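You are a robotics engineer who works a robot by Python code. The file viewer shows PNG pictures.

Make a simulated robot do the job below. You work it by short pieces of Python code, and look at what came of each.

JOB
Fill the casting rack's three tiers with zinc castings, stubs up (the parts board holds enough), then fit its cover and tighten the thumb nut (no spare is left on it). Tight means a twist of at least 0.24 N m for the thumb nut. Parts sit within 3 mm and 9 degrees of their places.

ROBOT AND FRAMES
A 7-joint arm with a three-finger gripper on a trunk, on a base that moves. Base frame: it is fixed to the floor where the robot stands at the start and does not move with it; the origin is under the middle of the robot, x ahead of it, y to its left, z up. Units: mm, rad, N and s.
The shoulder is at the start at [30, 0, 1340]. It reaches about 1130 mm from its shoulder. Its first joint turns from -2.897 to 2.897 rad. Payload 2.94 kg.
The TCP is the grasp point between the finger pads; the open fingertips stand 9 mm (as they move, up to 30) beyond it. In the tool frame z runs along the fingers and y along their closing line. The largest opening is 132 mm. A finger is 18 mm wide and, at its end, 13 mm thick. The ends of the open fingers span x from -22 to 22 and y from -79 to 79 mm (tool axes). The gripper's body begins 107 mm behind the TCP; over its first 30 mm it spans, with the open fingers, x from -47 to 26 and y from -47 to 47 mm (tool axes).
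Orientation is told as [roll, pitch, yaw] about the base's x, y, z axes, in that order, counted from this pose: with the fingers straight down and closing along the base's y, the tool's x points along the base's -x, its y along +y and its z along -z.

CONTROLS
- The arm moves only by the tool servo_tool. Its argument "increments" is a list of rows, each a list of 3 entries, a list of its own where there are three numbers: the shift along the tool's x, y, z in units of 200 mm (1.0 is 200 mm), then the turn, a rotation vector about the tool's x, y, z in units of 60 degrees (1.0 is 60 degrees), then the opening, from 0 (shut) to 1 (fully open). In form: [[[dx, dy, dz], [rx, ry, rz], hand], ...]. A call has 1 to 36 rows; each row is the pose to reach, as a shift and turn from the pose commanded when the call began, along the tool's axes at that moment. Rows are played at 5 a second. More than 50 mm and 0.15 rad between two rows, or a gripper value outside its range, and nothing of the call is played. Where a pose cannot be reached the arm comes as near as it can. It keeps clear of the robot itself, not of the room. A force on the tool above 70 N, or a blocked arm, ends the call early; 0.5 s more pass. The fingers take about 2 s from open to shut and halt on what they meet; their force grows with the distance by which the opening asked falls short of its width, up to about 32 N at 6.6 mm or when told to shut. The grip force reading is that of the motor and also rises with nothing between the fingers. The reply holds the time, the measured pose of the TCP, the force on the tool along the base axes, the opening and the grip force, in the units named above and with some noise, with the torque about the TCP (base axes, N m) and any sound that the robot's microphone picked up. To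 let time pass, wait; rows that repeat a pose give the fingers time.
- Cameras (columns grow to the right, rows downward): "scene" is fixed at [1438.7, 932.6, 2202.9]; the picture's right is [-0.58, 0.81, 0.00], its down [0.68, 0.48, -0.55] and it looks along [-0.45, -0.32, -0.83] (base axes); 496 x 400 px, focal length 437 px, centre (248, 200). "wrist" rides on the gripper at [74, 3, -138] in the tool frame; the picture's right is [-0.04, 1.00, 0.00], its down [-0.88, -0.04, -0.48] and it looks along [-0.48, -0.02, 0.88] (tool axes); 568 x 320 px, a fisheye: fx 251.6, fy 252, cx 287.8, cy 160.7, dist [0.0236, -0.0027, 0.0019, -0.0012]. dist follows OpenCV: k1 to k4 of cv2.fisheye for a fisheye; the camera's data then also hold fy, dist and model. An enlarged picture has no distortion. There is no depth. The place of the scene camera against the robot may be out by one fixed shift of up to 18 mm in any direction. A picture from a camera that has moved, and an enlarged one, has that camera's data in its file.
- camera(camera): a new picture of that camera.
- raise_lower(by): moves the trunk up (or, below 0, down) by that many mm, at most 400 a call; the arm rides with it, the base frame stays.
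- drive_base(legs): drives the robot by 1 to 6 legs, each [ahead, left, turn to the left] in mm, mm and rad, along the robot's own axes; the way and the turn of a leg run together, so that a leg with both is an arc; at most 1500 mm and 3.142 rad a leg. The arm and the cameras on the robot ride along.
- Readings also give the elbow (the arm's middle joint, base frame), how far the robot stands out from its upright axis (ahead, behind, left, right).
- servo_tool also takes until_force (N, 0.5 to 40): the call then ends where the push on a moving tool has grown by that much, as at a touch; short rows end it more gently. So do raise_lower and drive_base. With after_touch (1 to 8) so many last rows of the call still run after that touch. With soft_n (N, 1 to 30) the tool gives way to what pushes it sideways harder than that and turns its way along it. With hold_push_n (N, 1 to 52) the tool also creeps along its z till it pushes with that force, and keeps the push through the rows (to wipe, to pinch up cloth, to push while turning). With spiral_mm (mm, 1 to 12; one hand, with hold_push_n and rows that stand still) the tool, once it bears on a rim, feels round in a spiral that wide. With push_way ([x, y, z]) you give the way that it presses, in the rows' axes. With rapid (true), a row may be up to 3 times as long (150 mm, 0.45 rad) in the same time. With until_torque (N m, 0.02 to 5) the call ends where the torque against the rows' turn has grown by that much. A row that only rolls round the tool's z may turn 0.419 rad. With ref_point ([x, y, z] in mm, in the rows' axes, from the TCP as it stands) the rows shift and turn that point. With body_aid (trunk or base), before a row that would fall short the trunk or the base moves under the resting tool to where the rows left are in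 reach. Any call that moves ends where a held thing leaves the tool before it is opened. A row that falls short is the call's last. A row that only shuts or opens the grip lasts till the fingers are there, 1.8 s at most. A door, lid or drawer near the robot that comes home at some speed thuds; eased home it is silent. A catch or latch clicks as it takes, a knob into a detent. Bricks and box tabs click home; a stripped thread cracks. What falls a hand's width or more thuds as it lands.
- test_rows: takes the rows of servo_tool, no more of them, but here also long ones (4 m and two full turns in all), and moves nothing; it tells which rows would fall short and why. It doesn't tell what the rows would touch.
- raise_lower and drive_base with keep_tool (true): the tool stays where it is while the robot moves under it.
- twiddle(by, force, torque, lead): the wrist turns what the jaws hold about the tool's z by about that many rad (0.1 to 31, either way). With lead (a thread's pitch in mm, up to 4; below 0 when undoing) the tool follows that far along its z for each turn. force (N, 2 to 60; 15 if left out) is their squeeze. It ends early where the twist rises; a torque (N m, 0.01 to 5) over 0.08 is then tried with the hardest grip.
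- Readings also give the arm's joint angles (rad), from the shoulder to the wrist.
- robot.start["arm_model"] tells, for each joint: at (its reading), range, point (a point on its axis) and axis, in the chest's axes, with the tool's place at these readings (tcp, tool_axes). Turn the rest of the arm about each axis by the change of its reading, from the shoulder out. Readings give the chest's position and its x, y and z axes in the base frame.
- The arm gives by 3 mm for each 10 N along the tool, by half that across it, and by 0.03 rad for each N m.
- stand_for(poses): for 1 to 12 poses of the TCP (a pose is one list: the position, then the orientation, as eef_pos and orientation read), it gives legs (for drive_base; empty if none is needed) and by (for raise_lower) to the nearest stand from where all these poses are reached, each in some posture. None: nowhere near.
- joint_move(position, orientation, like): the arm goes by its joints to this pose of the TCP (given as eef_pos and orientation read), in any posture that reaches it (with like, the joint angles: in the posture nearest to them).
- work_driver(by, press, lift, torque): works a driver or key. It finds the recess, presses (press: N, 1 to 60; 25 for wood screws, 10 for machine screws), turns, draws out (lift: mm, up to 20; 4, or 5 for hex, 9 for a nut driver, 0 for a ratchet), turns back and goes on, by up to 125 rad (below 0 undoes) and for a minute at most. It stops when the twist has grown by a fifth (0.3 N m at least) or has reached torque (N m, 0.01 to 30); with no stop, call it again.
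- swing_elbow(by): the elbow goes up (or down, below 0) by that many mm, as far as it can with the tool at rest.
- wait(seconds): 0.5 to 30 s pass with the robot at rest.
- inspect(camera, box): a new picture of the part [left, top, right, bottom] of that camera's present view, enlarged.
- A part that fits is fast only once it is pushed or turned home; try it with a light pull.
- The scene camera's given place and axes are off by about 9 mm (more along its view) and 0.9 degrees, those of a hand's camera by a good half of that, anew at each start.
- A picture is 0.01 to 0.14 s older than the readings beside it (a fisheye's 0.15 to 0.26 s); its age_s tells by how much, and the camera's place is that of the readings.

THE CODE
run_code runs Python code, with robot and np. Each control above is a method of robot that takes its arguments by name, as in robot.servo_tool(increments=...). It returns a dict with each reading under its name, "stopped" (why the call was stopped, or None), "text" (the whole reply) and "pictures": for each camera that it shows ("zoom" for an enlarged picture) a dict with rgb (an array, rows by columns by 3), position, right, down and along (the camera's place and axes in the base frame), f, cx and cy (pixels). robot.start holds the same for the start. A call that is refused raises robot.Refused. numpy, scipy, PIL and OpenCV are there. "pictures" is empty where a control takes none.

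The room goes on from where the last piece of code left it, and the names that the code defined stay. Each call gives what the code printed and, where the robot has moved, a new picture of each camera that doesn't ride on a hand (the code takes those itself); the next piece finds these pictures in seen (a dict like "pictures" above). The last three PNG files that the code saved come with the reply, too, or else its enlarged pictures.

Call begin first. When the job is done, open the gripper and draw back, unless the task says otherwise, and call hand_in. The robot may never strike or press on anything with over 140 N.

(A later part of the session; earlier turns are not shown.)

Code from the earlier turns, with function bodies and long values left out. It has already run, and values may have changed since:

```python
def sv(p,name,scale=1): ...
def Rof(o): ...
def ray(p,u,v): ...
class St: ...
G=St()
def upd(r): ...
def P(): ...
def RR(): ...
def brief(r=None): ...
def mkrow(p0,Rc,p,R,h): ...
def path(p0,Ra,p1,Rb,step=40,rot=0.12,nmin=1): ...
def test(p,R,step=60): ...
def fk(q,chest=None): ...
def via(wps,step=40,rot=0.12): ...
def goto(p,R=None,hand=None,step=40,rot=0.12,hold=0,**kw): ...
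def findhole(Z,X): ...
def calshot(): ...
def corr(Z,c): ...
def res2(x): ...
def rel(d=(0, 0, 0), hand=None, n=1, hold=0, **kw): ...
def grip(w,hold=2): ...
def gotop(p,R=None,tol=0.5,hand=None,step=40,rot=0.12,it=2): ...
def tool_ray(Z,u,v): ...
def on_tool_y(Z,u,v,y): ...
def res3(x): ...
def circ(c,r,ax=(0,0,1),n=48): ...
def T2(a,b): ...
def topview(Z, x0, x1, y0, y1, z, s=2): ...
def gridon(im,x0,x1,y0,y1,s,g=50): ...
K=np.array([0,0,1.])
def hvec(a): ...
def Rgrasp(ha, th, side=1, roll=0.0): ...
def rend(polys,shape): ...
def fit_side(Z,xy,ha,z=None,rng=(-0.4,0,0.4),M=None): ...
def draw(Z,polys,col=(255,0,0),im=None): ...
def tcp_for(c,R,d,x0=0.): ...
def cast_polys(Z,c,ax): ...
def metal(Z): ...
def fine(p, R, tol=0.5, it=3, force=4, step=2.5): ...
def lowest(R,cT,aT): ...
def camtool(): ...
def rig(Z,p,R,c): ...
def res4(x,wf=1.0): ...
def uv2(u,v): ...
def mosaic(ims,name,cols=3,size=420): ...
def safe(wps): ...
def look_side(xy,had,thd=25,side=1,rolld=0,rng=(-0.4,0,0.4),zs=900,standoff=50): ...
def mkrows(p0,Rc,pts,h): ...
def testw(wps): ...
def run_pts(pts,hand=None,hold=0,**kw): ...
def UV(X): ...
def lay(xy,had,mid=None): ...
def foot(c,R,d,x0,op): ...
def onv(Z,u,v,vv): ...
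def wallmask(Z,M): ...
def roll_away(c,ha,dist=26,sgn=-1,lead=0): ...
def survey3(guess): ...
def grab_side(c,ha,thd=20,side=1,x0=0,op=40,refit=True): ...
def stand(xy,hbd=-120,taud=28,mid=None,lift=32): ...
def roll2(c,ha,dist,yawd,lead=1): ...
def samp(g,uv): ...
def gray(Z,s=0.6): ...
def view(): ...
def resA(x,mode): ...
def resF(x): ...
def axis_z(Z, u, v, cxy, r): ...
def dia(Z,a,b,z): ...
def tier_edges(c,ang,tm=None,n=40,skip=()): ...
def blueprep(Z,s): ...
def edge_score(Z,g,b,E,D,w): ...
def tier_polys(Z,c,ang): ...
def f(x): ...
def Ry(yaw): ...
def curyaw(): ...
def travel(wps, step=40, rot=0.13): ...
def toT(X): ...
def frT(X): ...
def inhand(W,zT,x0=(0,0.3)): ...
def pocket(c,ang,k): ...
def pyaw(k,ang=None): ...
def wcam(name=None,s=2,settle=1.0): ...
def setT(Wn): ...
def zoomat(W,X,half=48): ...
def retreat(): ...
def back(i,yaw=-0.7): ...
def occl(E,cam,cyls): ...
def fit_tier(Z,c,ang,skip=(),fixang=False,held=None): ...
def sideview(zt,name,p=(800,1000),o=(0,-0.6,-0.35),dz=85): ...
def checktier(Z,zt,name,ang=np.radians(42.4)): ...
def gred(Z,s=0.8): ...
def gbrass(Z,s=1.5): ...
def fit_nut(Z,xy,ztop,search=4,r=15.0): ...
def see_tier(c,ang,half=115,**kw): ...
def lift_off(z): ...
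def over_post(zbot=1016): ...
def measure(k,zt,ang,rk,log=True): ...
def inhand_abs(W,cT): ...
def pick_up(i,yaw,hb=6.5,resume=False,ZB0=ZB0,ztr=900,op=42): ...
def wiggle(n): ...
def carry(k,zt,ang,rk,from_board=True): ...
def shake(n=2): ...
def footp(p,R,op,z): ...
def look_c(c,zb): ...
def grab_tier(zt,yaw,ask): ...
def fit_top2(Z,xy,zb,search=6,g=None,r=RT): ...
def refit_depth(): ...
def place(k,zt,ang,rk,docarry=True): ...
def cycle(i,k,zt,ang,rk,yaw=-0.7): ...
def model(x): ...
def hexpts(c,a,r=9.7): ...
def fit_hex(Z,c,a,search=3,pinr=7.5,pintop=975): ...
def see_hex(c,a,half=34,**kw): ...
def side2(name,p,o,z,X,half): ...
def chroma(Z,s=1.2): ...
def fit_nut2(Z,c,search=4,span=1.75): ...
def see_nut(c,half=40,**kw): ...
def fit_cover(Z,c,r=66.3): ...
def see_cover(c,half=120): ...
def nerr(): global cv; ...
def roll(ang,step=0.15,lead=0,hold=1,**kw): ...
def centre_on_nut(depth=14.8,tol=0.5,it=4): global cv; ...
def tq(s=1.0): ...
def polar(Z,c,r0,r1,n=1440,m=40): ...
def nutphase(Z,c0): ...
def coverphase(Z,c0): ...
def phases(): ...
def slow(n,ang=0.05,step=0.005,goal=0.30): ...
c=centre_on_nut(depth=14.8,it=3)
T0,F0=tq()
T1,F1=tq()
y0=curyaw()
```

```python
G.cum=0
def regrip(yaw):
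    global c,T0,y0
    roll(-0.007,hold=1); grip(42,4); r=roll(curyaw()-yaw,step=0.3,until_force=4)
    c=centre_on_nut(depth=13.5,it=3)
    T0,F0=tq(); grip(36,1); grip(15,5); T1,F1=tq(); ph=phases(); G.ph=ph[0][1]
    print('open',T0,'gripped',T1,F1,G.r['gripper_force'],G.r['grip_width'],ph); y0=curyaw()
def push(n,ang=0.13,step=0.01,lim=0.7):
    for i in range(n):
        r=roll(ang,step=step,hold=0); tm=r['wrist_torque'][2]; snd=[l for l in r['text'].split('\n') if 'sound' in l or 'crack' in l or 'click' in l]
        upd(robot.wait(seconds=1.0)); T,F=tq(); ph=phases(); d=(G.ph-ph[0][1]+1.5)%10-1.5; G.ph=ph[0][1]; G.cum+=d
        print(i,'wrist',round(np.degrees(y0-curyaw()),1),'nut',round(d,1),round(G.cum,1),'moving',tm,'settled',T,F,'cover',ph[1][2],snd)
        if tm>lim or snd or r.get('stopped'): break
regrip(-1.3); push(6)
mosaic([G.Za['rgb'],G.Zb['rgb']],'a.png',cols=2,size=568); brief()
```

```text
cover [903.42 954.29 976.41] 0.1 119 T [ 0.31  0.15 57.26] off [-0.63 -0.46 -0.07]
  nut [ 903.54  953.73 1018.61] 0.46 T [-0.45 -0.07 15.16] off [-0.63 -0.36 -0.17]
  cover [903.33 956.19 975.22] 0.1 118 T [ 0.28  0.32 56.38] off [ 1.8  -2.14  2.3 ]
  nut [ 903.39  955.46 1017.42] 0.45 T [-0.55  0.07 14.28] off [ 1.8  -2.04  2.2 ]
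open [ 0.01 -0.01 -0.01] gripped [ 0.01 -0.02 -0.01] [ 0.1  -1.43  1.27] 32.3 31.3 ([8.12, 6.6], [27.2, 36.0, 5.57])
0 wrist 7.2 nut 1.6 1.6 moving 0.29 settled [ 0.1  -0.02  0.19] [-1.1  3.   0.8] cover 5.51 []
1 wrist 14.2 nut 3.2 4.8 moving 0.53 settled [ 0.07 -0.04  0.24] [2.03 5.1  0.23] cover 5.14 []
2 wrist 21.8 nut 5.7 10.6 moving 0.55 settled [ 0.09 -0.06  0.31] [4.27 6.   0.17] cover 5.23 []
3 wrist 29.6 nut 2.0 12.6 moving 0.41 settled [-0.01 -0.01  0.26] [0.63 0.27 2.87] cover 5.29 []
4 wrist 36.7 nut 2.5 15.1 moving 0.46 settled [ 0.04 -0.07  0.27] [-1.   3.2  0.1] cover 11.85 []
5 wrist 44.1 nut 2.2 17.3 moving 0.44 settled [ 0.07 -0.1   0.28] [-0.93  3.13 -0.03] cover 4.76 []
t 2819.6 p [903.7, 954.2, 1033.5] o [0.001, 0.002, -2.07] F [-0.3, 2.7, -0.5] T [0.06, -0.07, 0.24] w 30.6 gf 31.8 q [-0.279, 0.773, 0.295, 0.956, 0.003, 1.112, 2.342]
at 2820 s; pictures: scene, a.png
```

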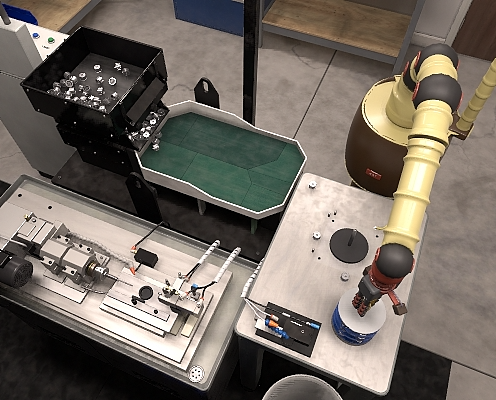

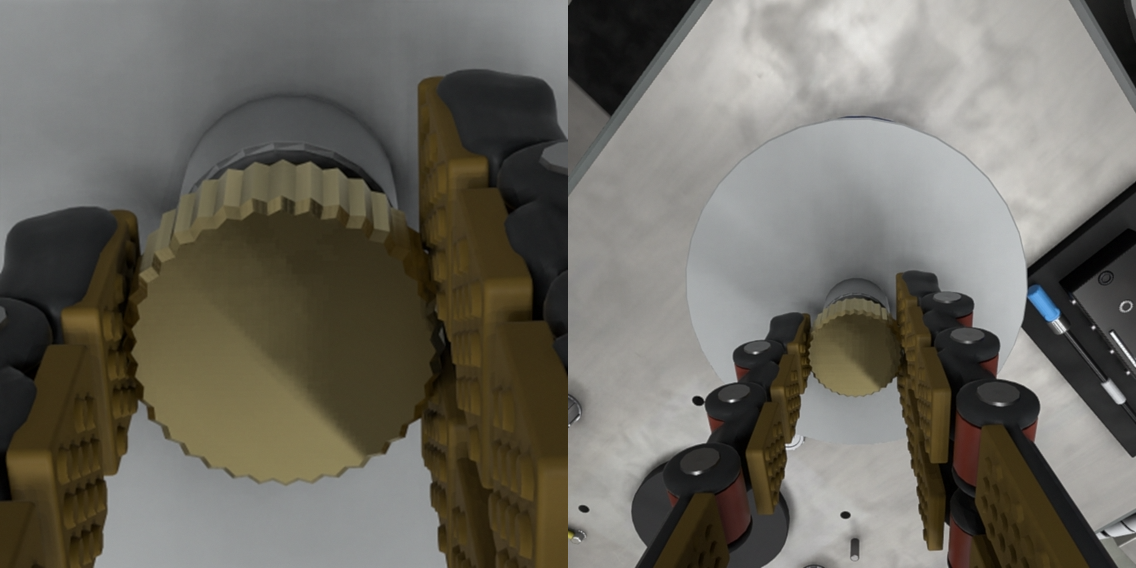

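```python
for k in range(2):
    regrip(-1.45); push(5)
mosaic([G.Za['rgb'],G.Zb['rgb']],'a.png',cols=2,size=568); brief()
```

```text
cover [902.76 956.42 976.09] 0.11 120 T [ 0.55  1.01 57.29] off [ 1.17 -2.61  0.33]
  nut [ 902.85  955.83 1018.29] 0.54 T [-0.28  0.86 15.09] off [ 1.19 -2.61  0.33]
  cover [903.26 955.99 976.3 ] 0.1 119 T [ 0.98  0.04 56.32] off [ 1.13 -2.87  0.37]
  nut [ 903.23  955.4  1018.5 ] 0.53 T [ 0.06 -0.2  14.12] off [ 1.13 -2.87  0.49]
  cover [903.12 955.47 975.53] 0.11 119 T [ 0.12  0.73 55.06] off [ 0.31 -0.71  2.51]
  nut [ 902.98  955.14 1017.73] 0.57 T [-0.54  0.45 12.88] off [ 0.31 -0.81  2.5 ]
open [0.02 0.02 0.  ] gripped [0.03 0.04 0.04] [-1.07  0.1  -0.57] 32.4 30.7 ([9.52, 9.88], [26.7, 36.0, 5.06])
0 wrist 6.5 nut 1.6 19.0 moving 0.42 settled [0.08 0.09 0.4 ] [-1.93  2.53 -0.07] cover 4.99 []
1 wrist 14.3 nut 0.8 19.8 moving 0.37 settled [0.09 0.03 0.36] [1.4  4.1  0.23] cover 5.2 []
2 wrist 21.4 nut -0.1 19.6 moving 0.65 settled [ 0.09 -0.01  0.6 ] [1.3  4.07 0.17] cover 5.4 []
3 wrist 29.1 nut 0.1 19.8 moving 0.45 settled [ 0.01 -0.03  0.39] [ 0.7   0.63 -0.27] cover 5.59 []
4 wrist 36.6 nut -0.1 19.6 moving 0.43 settled [ 0.08 -0.04  0.45] [ 1.93  4.87 -0.1 ] cover 5.13 []
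  cover [903.06 955.29 975.53] 0.1 117 T [ 0.73 -0.09 54.72] off [ 1.08 -1.19  1.84]
  nut [ 903.01  954.91 1017.73] 0.56 T [ 0.11 -0.19 12.53] off [ 1.18 -1.19  1.84]
  cover [903.22 956.95 975.61] 0.1 120 T [ 0.77  0.12 55.7 ] off [-0.13 -2.97  1.39]
  nut [ 903.29  956.42 1017.81] 0.54 T [ 0.02 -0.01 13.51] off [-0.13 -2.97  1.39]
open [-0.01  0.01 -0.01] gripped [-0.01 -0.01  0.01] [-3.9  -1.33  1.63] 32.1 30.9 ([7.92, 8.53], [24.2, 36.0, 5.29])
0 wrist 6.8 nut 0.2 19.8 moving 0.42 settled [ 0.04 -0.03  0.37] [-1.73  3.1   0.6 ] cover 5.14 []
1 wrist 14.3 nut 0.9 20.7 moving 0.34 settled [ 0.05 -0.06  0.33] [4.6  2.2  0.03] cover 5.34 []
2 wrist 21.3 nut -0.1 20.6 moving 0.7 settled [ 0.07 -0.03  0.61] [ 3.9   2.3  -0.17] cover 5.31 []
3 wrist 29.2 nut 0.0 20.6 moving 0.38 settled [ 0.   -0.05  0.39] [-2.03  2.47  0.5 ] cover 5.36 []
4 wrist 36.7 nut -0.2 20.4 moving 0.5 settled [ 0.05 -0.04  0.45] [-1.97  2.9   0.67] cover 5.17 []
t 2904.3 p [903.4, 954.6, 1033.4] o [-0.005, -0.006, -2.093] F [-1.3, 2.9, 0.6] T [0.06, -0.04, 0.43] w 30.5 gf 32.1 q [-0.279, 0.78, 0.29, 0.948, 0.002, 1.122, 2.368]
at 2904 s; pictures: scene, a.png
```

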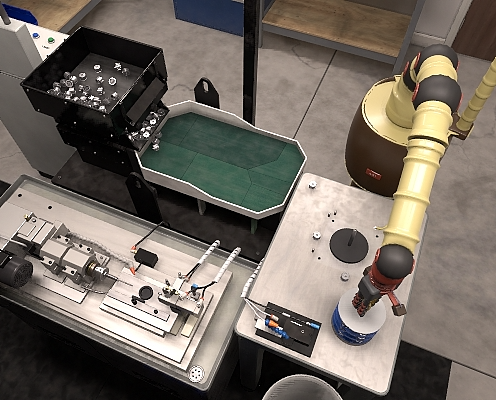

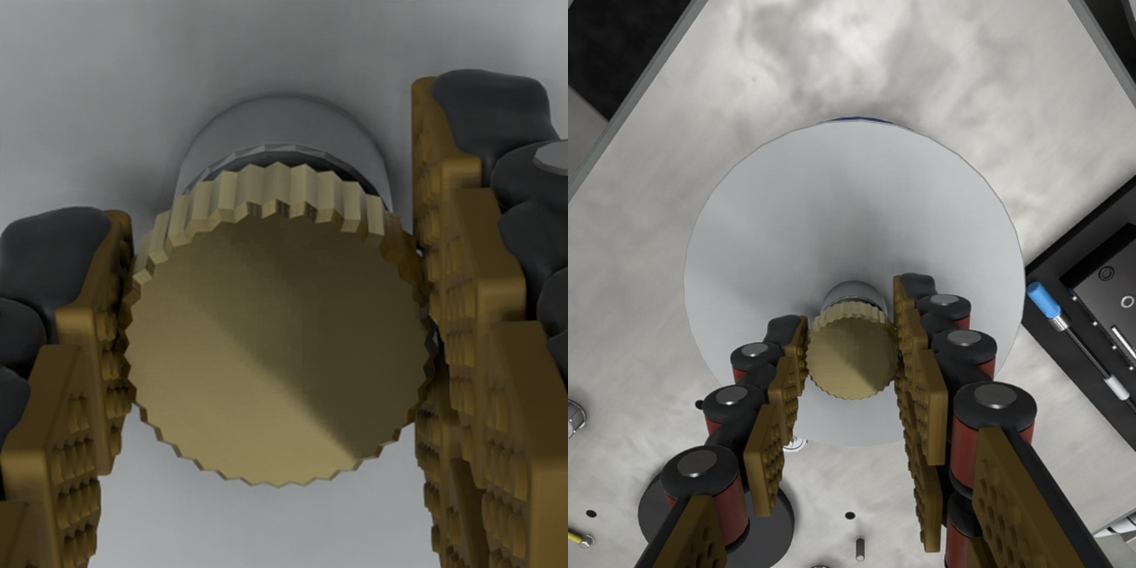

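```python
roll(-0.012,hold=1); grip(46,4); brief()
retreat(); travel([([P()[0],P()[1],1110],curyaw())])
travel([([820,990,1100],-0.35)]); G.hand=0.7
safe([([790,1003,1010],Rof([0,-0.85,-0.35]))]); W=wcam(); Z=zoomat(W,[903,955.5,940],100); sv(Z,'a.png',2); ZF1=Z
Z2=zoomat(W,[903,955.5,1000],24); sv(Z2,'b.png',2); print(Z['position']); brief()
safe([([820,990,1100],Ry(-0.35))])
```

```text
t 2907.3 p [903.2, 954.6, 1033.4] o [-0.005, -0.006, -2.093] F [0.2, -0.2, -0.1] T [0.0, 0.02, 0.03] w 45.1 gf 0.1 q [-0.281, 0.78, 0.29, 0.949, 0.0, 1.122, 2.37]
[ 664.13 1052.44 1037.78]
t 2916.8 p [790.7, 1001.8, 1008.6] o [0.004, -0.851, -0.355] F [-0.2, 0.7, -0.3] T [0.04, -0.05, 0.0] w 92.4 gf 0.0 q [-0.646, 0.161, 1.0, 1.325, -1.457, 0.688, 2.217]
at 2919 s; pictures: scene, a.png, b.png
```

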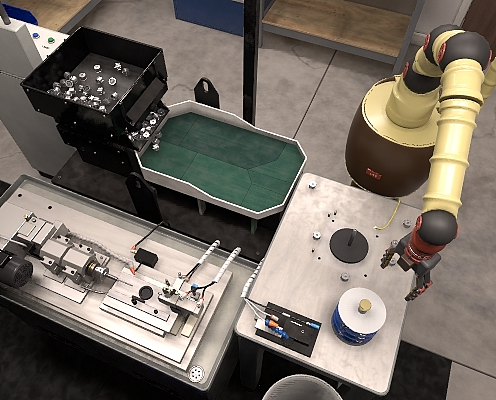

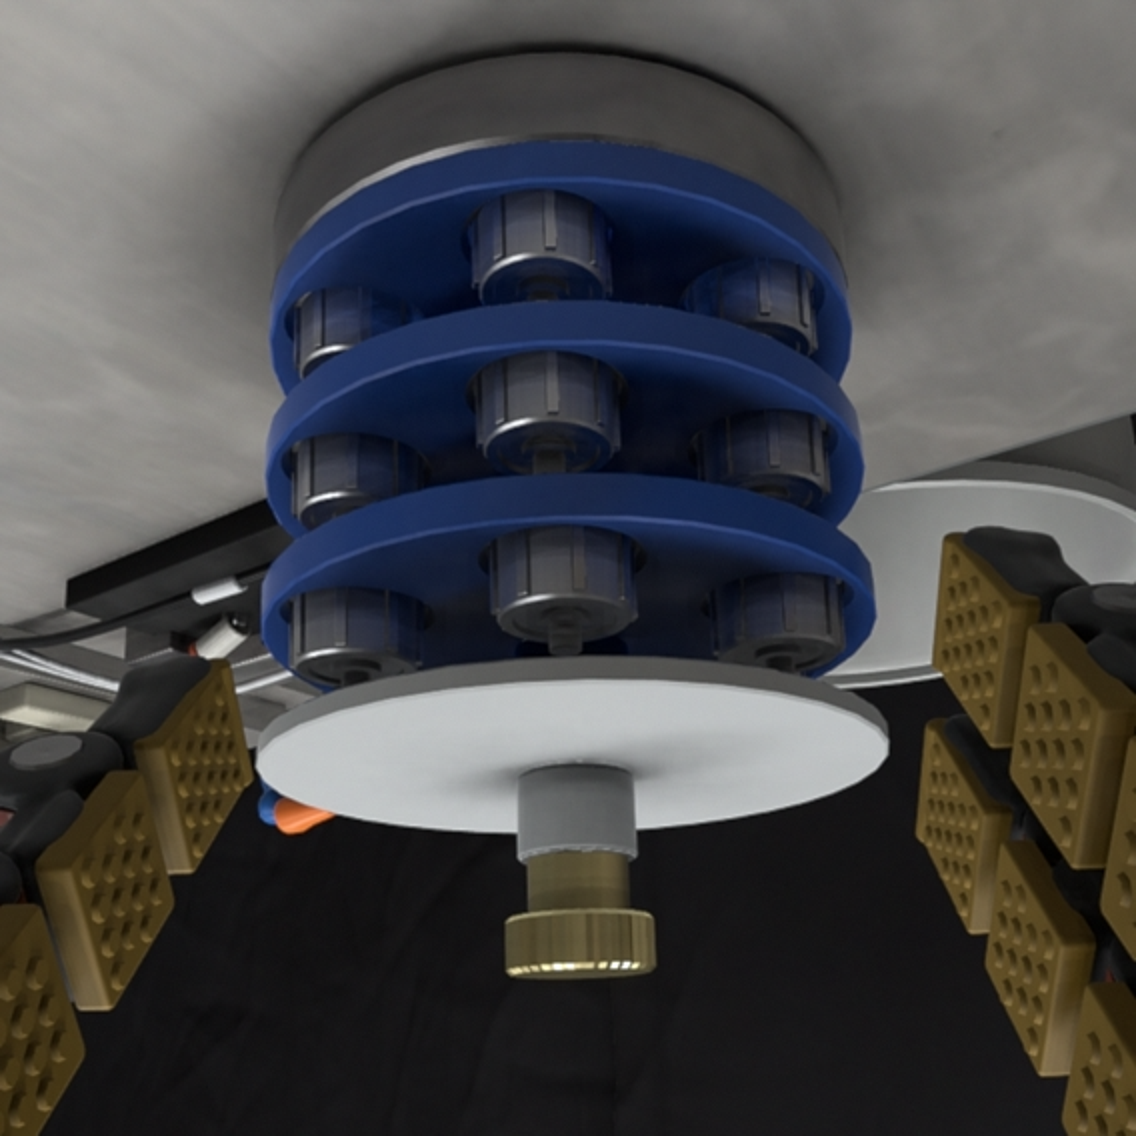

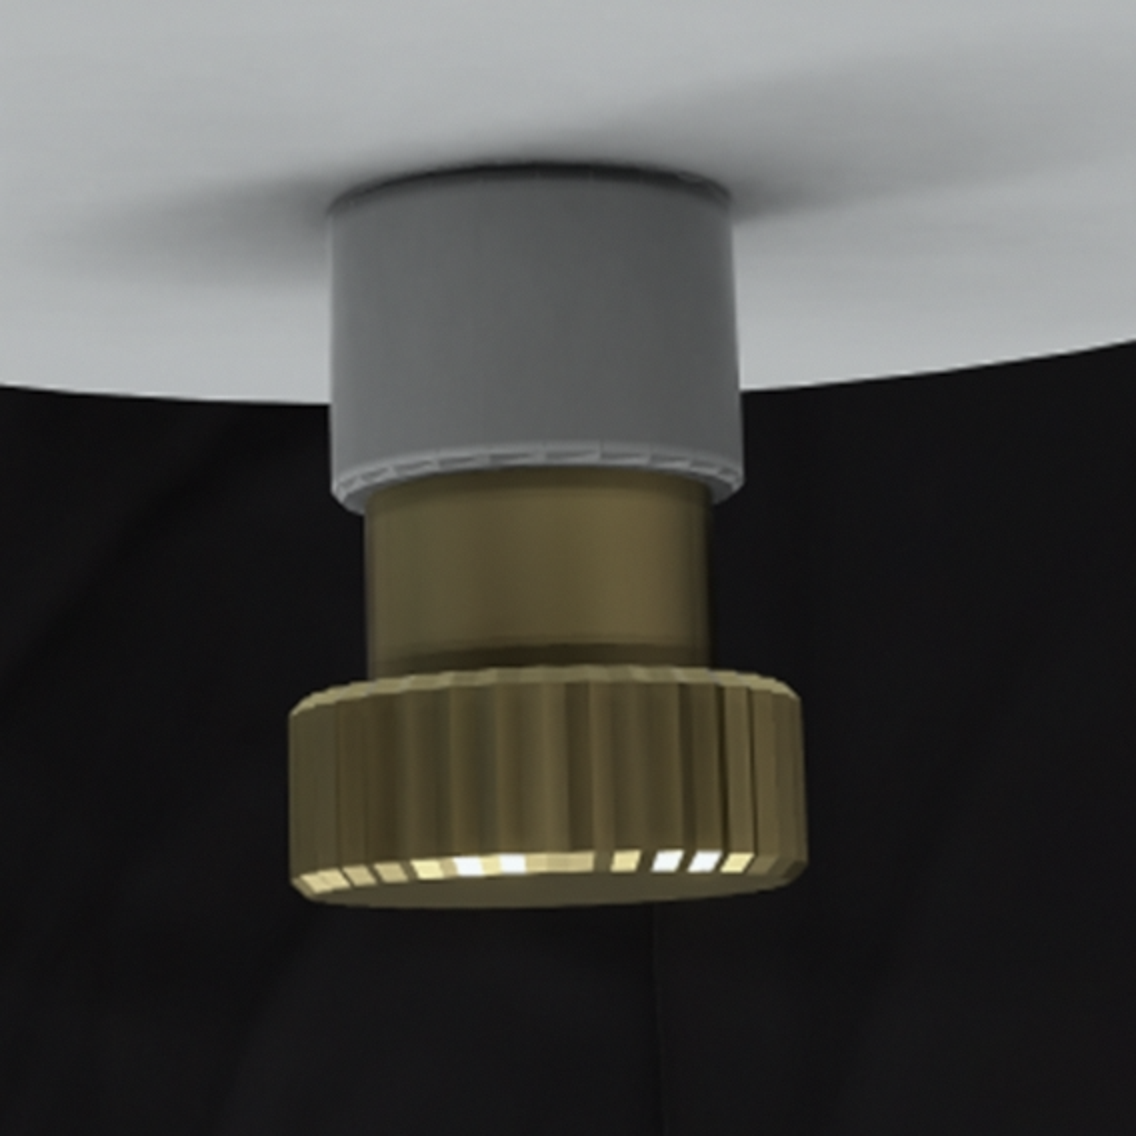

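```python
def az(Z,u,v):
    o,d=ray(Z,u/2,v/2); return np.arctan2(d[1],d[0])
def tier_angle(Z,plate,cast):
    o=Z['position'][:2]; a1,a2=az(Z,*plate[0]),az(Z,*plate[1]); am=(a1+a2)/2; D=66.4/np.sin(abs(a1-a2)/2); cxy=o+D*np.array([np.cos(am),np.sin(am)])
    out=[]
    for L,Rr in cast:
        b=(az(Z,*L)+az(Z,*Rr))/2; d=np.array([np.cos(b),np.sin(b)]); q=o-cxy; t=-(q@d)-np.sqrt((q@d)**2-q@q+49.3**2); X=q+t*d
        out.append(round(np.degrees(np.arctan2(X[1],X[0]))%60,1))
    return cxy,out
print('t1',tier_angle(ZF1,[(271,322),(851,325)],[((472,272),(611,272))]))
print('t2',tier_angle(ZF1,[(266,468),(863,465)],[((476,435),(620,435))]))
print('t3',tier_angle(ZF1,[(262,618),(875,608)],[((491,605),(637,600))]))
sv(ZF1,'a.png',3)
```

```text
t1 (array([904.27, 953.98]), [np.float64(41.9)])
t2 (array([904.03, 953.77]), [np.float64(41.2)])
t3 (array([904.33, 953.45]), [np.float64(38.8)])
at 2919 s; pictures: a.png
```

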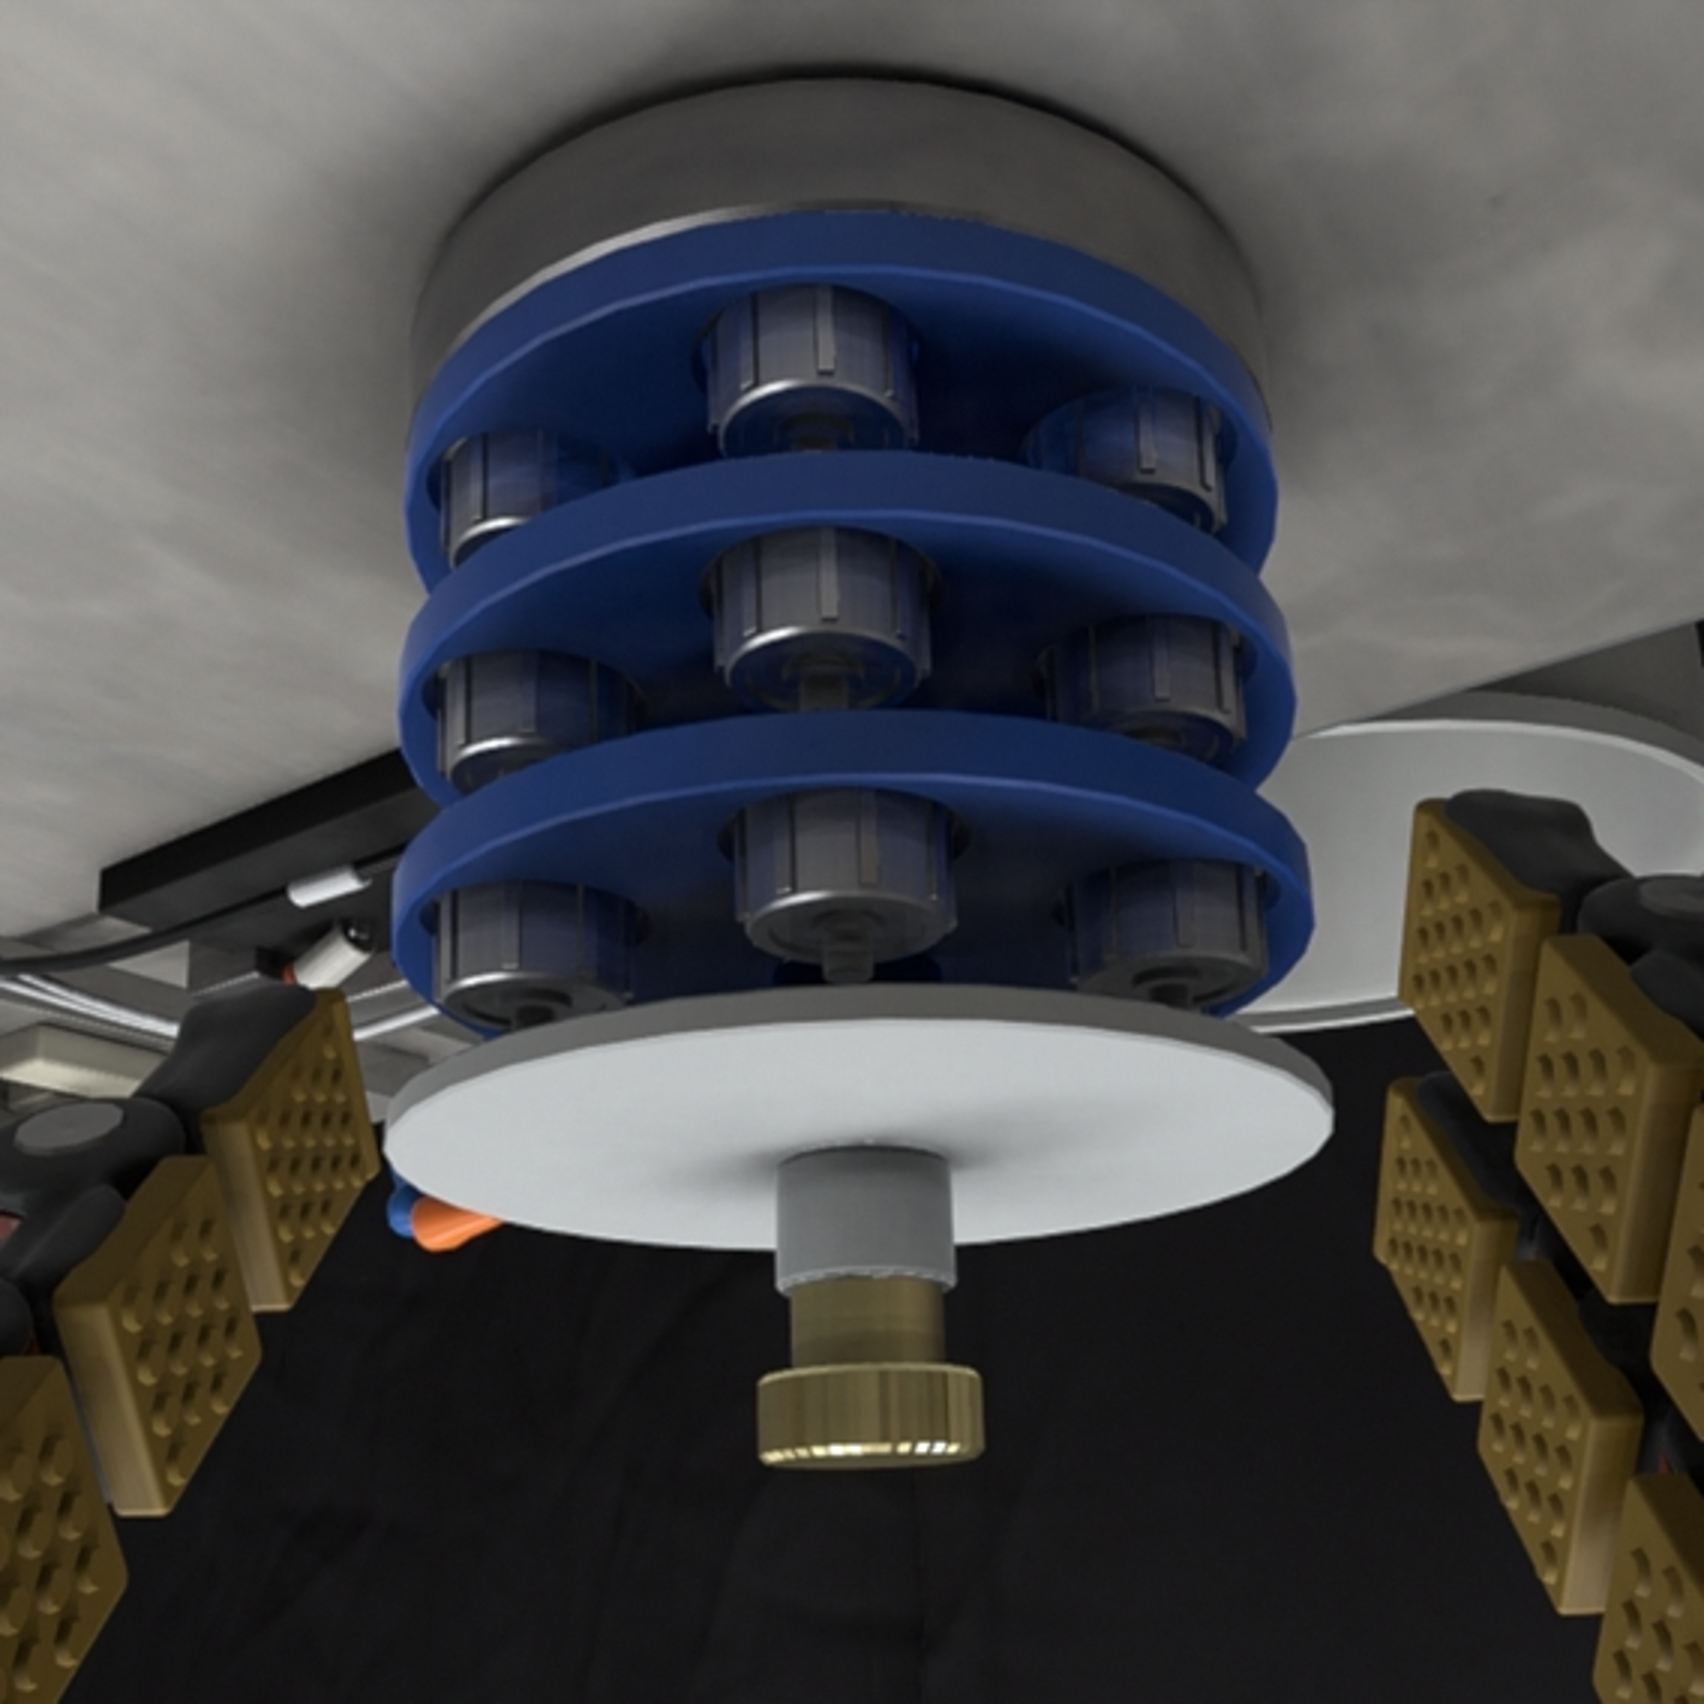

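```python
G.hand=92/132
travel([([903.3,955.2,1100],-1.9)]); gotop([903.5,955.0,1065],Ry(-1.9),tol=1,it=1)
cv=see_cover([903.2,955.2,976.3],110); t=toT(cv); rel(G.Rt@[t[0],t[1],0]+[0,0,-45],n=6,hold=1,until_force=4)
cv=see_cover(cv,140); t=toT(cv); rel(G.Rt@[t[0],t[1],0],n=1,hold=1,until_force=4)
r=rel([0,0,-36],n=24,hold=1,until_force=3); brief()
cv=see_cover(cv,150); W=G.W; sv(W,'b.png',2); c=cv+K*42.2
def phases():
    W=wcam(settle=0); Za=zoomat(W,c+[0,0,-8],50); Zb=zoomat(W,cv,140); G.Za,G.Zb=Za,Zb
    return [float(x[0]) for x in nutphase(Za,c)],[float(x) for x in coverphase(Zb,cv)]
print(phases()); mosaic([G.Za['rgb'],G.Zb['rgb']],'a.png',cols=2,size=568)
```

```text
cover [904.32 955.54 977.17] 0.21 119 T [-1.71  0.49 86.21] off [ 0.48 -1.23  0.91]
  cover [903.39 955.09 977.87] 0.18 120 T [ 1.    0.24 42.09] off [ 0.97 -2.38  0.85]
STOPPED: stopped in row 14: the force on the tool changed by as much as was asked; the commanded pose now lies on the row's line, as far along as the tool got
t 2931.9 p [904.1, 953.5, 1003.1] o [0.002, -0.001, -1.897] F [-0.1, -0.9, 1.2] T [0.01, 0.05, 0.0] w 92.7 gf 0.1 q [-0.279, 0.81, 0.291, 0.963, 0.0, 1.066, 2.173]
  cover [904.29 955.89 976.32] 0.24 119 T [-0.64 -0.26 24.36] off [-0.86 -2.98  2.43]
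([7.6, 8.42], [16.1, 36.0, 4.44])
at 2933 s; pictures: scene, b.png, a.png
```

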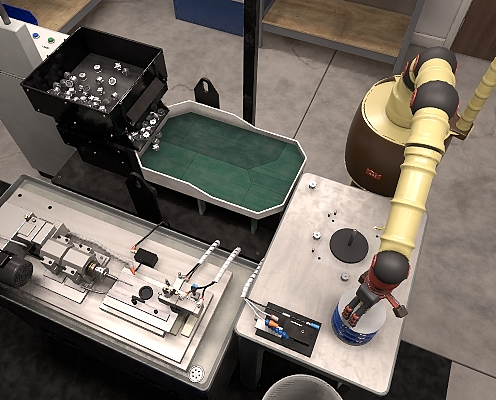

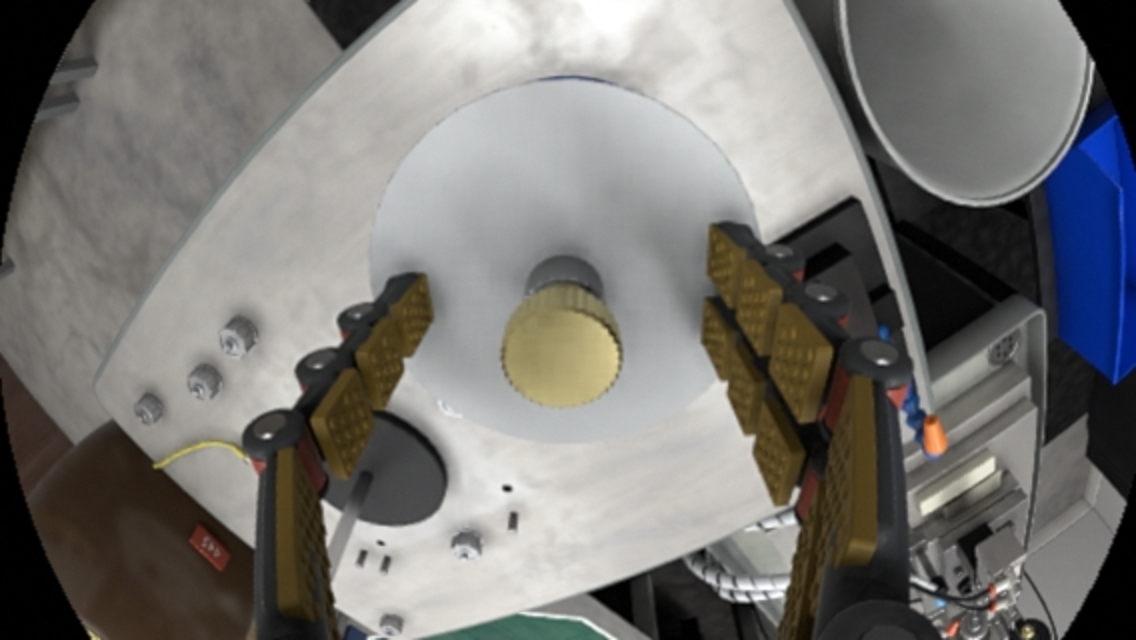

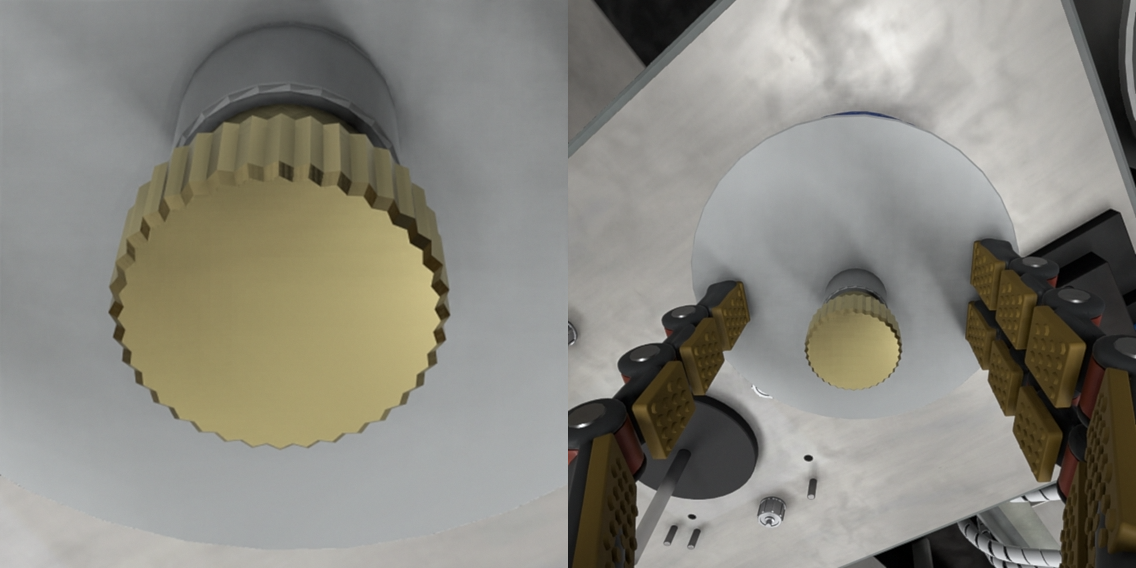

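```python
y0=curyaw(); print(phases())
r=roll(-0.0001,hold=8,hold_push_n=14); brief(); print(phases())
r=roll(-0.04,step=0.003,hold=3,hold_push_n=14); brief(); print(np.degrees(curyaw()-y0),tq(),phases())
mosaic([G.Za['rgb'],G.Zb['rgb']],'a.png',cols=2,size=568)
```

```text
([7.61, 6.01], [18.5, 36.0, 4.65])
t 2934.9 p [904.5, 953.3, 1002.6] o [-0.002, 0.0, -1.904] F [-2.8, -2.9, 13.6] T [-0.02, 0.22, 0.0] w 93.6 gf 3.8 q [-0.279, 0.826, 0.286, 0.949, 0.0, 1.077, 2.182]
([7.75, 7.41], [16.3, 36.0, 4.77])
t 2938.5 p [905.5, 954.7, 1002.0] o [-0.002, 0.001, -1.873] F [-2.2, 0.5, 14.3] T [-0.01, 0.16, -0.16] w 93.6 gf 4.6 q [-0.279, 0.826, 0.286, 0.949, 0.003, 1.075, 2.147]
1.890760723931712 (array([-0.03,  0.16, -0.2 ]), array([-2.47,  0.4 , 14.77])) ([8.55, 8.06], [26.8, 36.0, 6.21])
at 2940 s; pictures: scene, a.png
```

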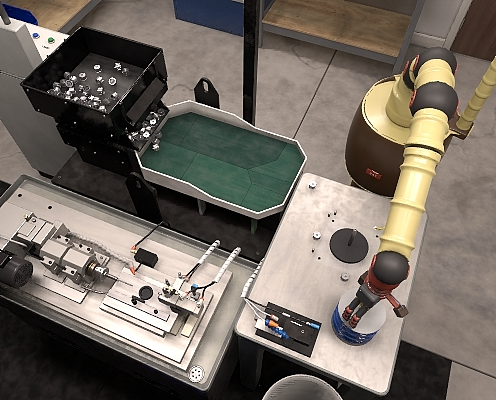

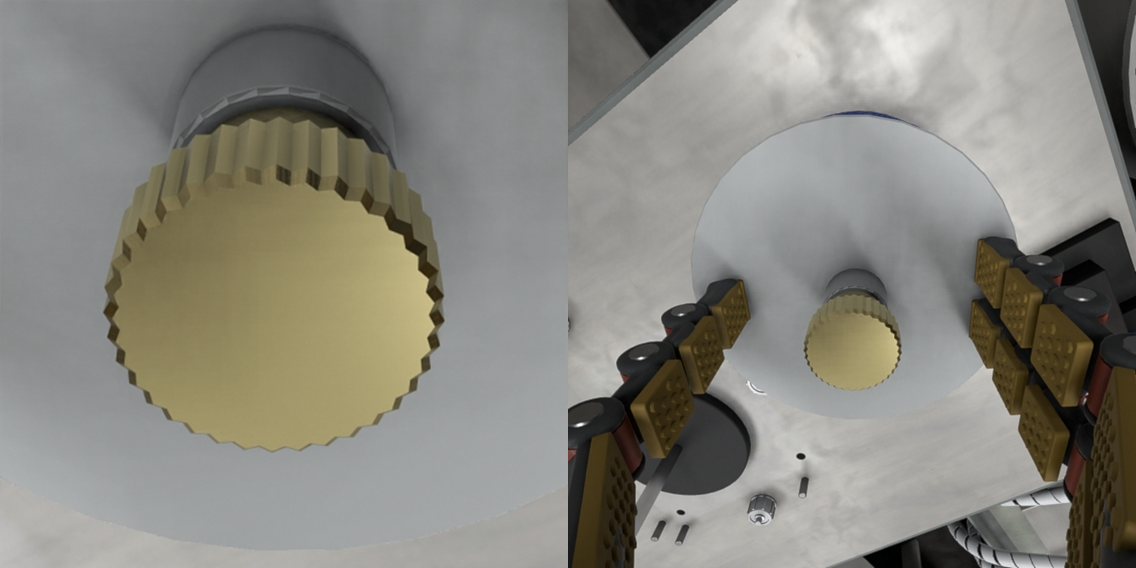

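```python
for i in range(2):
    r=roll(-0.036,step=0.003,hold=3,hold_push_n=14); print(np.degrees(curyaw()-y0),tq(),phases())
roll(0.006,hold=1); rel([0,0,12],n=6,hold=1); print(phases()); brief()
rel([0,0,85],n=6,hold=1)
travel([([820,990,1100],-0.35)])
safe([([790,1003,1010],Rof([0,-0.85,-0.35]))]); W=wcam(); ZF2=zoomat(W,[903,955.5,940],100); sv(ZF2,'a.png',2)
safe([([820,990,1100],Ry(-0.35))])
```

```text
3.9534087864026772 (array([ 0.  ,  0.13, -0.06]), array([-3.03,  0.6 , 13.1 ])) ([9.72, 0.17], [16.7, 36.0, 7.78])
6.0733526283867185 (array([ 0.03,  0.13, -0.1 ]), array([-0.77,  2.13, 12.7 ])) ([0.6, 0.97], [13.9, 36.0, 8.73])
STOPPED: stopped in row 7: the held thing left the tool; the commanded pose is now the measured one
([0.85, 0.98], [23.4, 36.0, 7.69])
t 2951.7 p [903.3, 954.6, 1003.5] o [0.0, 0.001, -1.793] F [0.5, -0.3, 0.5] T [0.0, 0.02, 0.01] w 92.3 gf 0.1 q [-0.279, 0.806, 0.295, 0.969, 0.0, 1.066, 2.07]
at 2962 s; pictures: scene, a.png
```

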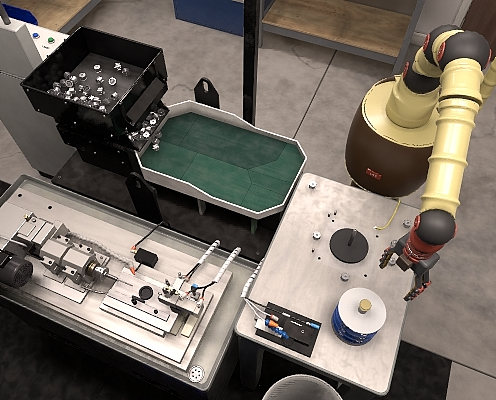

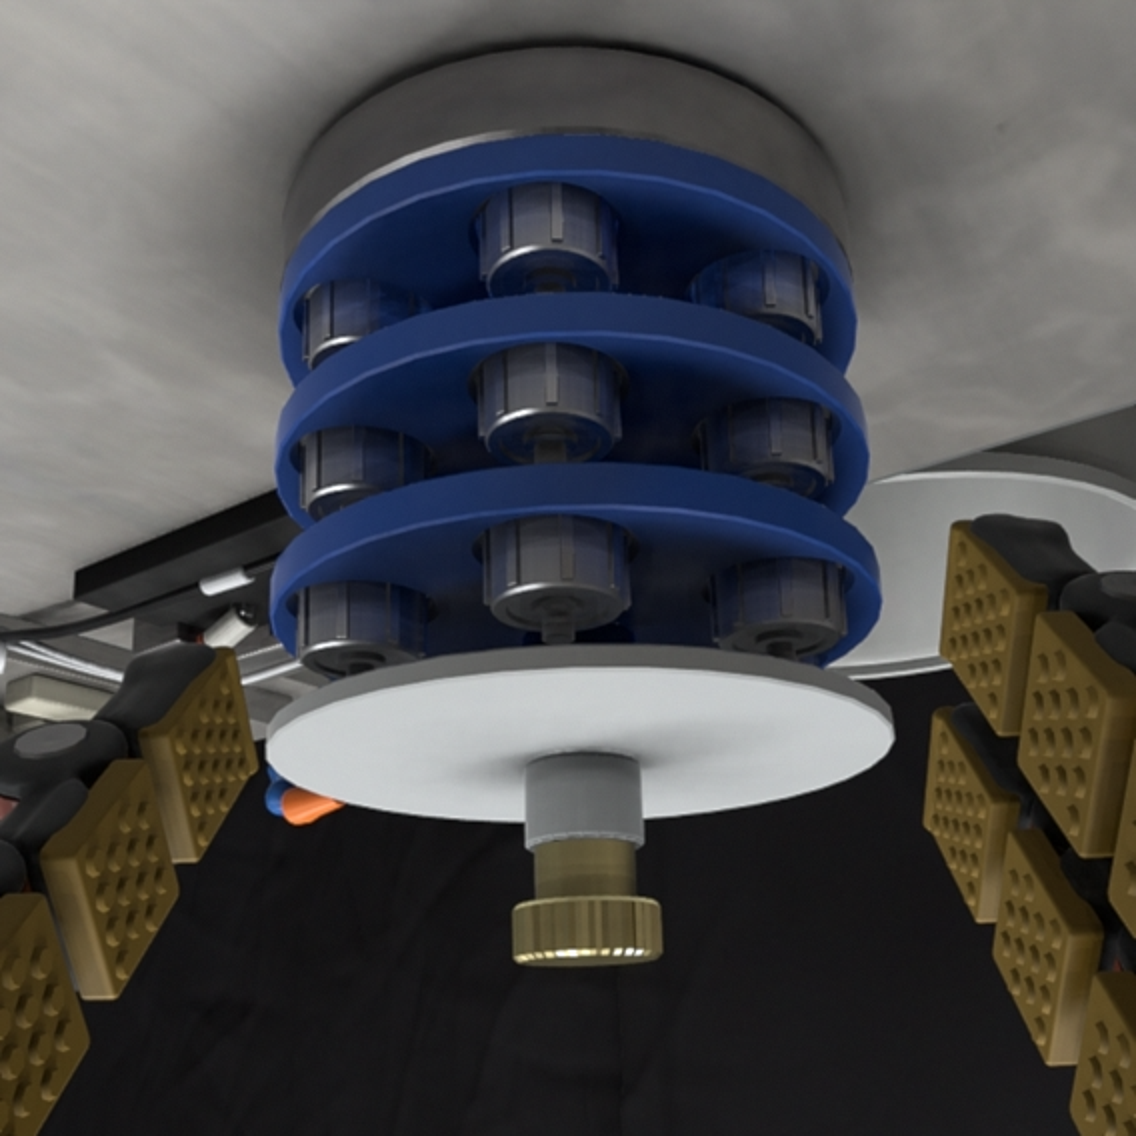

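```python
print('t1',tier_angle(ZF2,[(279,316),(857,318)],[((479,262),(618,262))]))
print('t2',tier_angle(ZF2,[(274,458),(868,455)],[((478,425),(621,425))]))
print('t3',tier_angle(ZF2,[(270,606),(881,596)],[((484,595),(631,592))]))
G.hand=44/132
travel([([903.3,955.2,1100],-1.45)]); gotop([903.5,955.0,1070],Ry(-1.45),tol=1,it=1)
cv=see_cover([903.2,955.2,976.3],110); t=toT(cv)-[0,0.3,42.2+17]; r=rel(G.Rt@t,n=8,hold=1,until_force=3)
def phases():
    W=wcam(settle=0); Za=zoomat(W,c+[0,0,-15],44); Zb=zoomat(W,cv,120); G.Za,G.Zb=Za,Zb
    return [float(x[0]) for x in nutphase(Za,c)],[float(x) for x in coverphase(Zb,cv)]
c=centre_on_nut(depth=13.5,it=4); print(phases())
T0,F0=tq(); grip(36,1); grip(15,5); T1,F1=tq(); ph=phases(); G.ph=ph[0][1]; G.cum=0; y0=curyaw(); print(T0,T1,F1,ph)
push(4,lim=0.62)
mosaic([G.Za['rgb'],G.Zb['rgb']],'a.png',cols=2,size=568); brief()
```

```text
t1 (array([903.07, 955.76]), [np.float64(41.9)])
t2 (array([903.07, 955.32]), [np.float64(42.4)])
t3 (array([903.  , 955.25]), [np.float64(41.7)])
  cover [903.01 955.49 975.95] 0.11 120 T [-0.72  1.44 91.81] off [ 1.39 -1.58  2.04]
  cover [902.53 956.12 976.63] 0.1 119 T [-0.86  0.92 58.68] off [ 0.79 -2.8  -0.71]
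  nut [ 902.51  955.53 1018.83] 0.56 T [-1.53  0.71 16.48] off [ 0.69 -2.8  -0.81]
  cover [902.68 955.06 976.96] 0.11 118 T [-1.37  0.18 56.24] off [ 1.67 -0.72  0.2 ]
  nut [ 902.8   954.56 1019.16] 0.55 T [-1.95  0.07 14.04] off [ 1.58 -0.72  0.2 ]
  cover [902.99 956.22 976.  ] 0.1 119 T [-0.42  0.14 55.18] off [ 1.12 -2.63  1.82]
  nut [ 902.97  955.77 1018.2 ] 0.55 T [-0.94 -0.01 12.88] off [ 1.12 -2.63  1.92]
  cover [902.45 955.36 976.37] 0.09 119 T [ 0.89  0.74 55.16] off [ 0.94 -1.85  0.07]
  nut [ 902.4   954.83 1018.57] 0.54 T [ 0.31  0.6  12.96] off [ 0.94 -1.85  0.07]
([0.89, 1.95], [23.9, 36.0, 8.02])
[-0.02 -0.01 -0.01] [-0.02  0.07  0.01] [ 1.47  0.17 -0.37] ([1.37, 1.47], [22.6, 36.0, 8.14])
0 wrist 7.0 nut 3.0 3.0 moving 0.36 settled [ 0.09 -0.05  0.22] [1.13 4.9  0.17] cover 6.64 []
1 wrist 14.3 nut 1.0 3.9 moving 0.46 settled [ 0.08 -0.    0.41] [ 1.23  3.7  -0.03] cover 5.97 []
2 wrist 21.7 nut 0.1 4.0 moving 0.63 settled [0.05 0.01 0.5 ] [ 0.83  4.4  -0.53] cover 5.81 []
t 3001.4 p [903.5, 955.2, 1033.1] o [0.0, 0.0, -1.826] F [1.2, 4.3, -0.1] T [0.05, 0.01, 0.5] w 30.7 gf 31.7 q [-0.279, 0.789, 0.26, 0.979, 0.0, 1.108, 2.101]
at 3001 s; pictures: scene, a.png
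```

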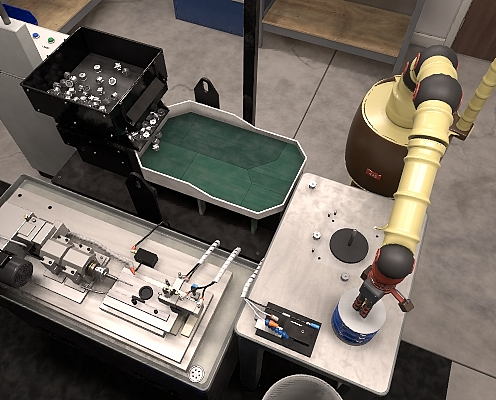

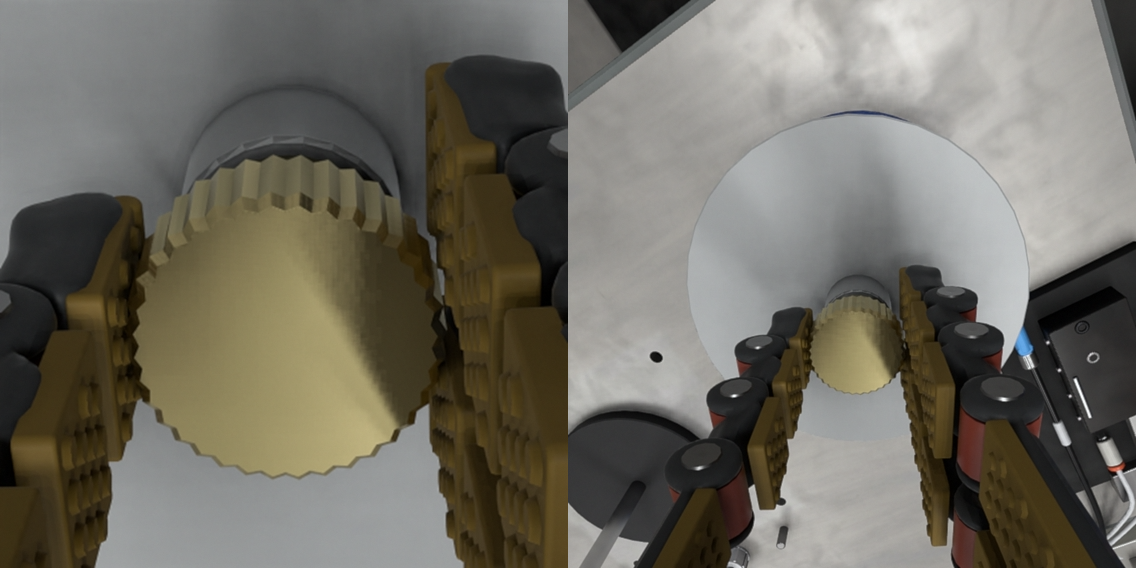

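```python
roll(-0.014,hold=1); grip(46,4); print(phases()); brief()
retreat(); travel([([P()[0],P()[1],1110],curyaw())])
travel([([820,990,1100],-0.35)]); G.hand=0.7
safe([([790,1003,1010],Rof([0,-0.85,-0.35]))]); W=wcam(); ZF3=zoomat(W,[903,955.5,940],100); sv(ZF3,'a.png',2)
safe([([820,990,1100],Ry(-0.35))])
for nm,yw,pp in (('b.png',1.75,[925,835]),):
    travel([([850,900,1120],0.7),([pp[0],pp[1]+15,1110],yw)])
    wp=[([pp[0],pp[1],1030],Rof([0,-0.7,yw]))]; t=testw(wp); print(t[:200])
    if t.startswith('every'):
        safe(wp); W=wcam(); ZF4=zoomat(W,[903,955.5,940],100); sv(ZF4,nm,2); safe([([pp[0],pp[1]+15,1110],Ry(yw))])
brief()
```

```text
([7.48, 7.73], [29.5, 36.0, 5.65])
t 3004.4 p [903.3, 955.2, 1033.1] o [-0.002, -0.002, -1.824] F [-0.1, -0.1, 0.1] T [0.0, 0.01, 0.04] w 45.6 gf 0.1 q [-0.281, 0.792, 0.258, 0.976, -0.002, 1.112, 2.103]
every row is in reach
t 3026.1 p [922.7, 849.9, 1108.5] o [0.002, 0.002, 1.747] F [0.2, 0.0, -0.7] T [0.0, 0.02, 0.01] w 92.2 gf 0.0 q [-0.141, 0.74, 0.204, 0.967, 0.002, 1.227, -1.611]
at 3026 s; pictures: scene, a.png, b.png
```

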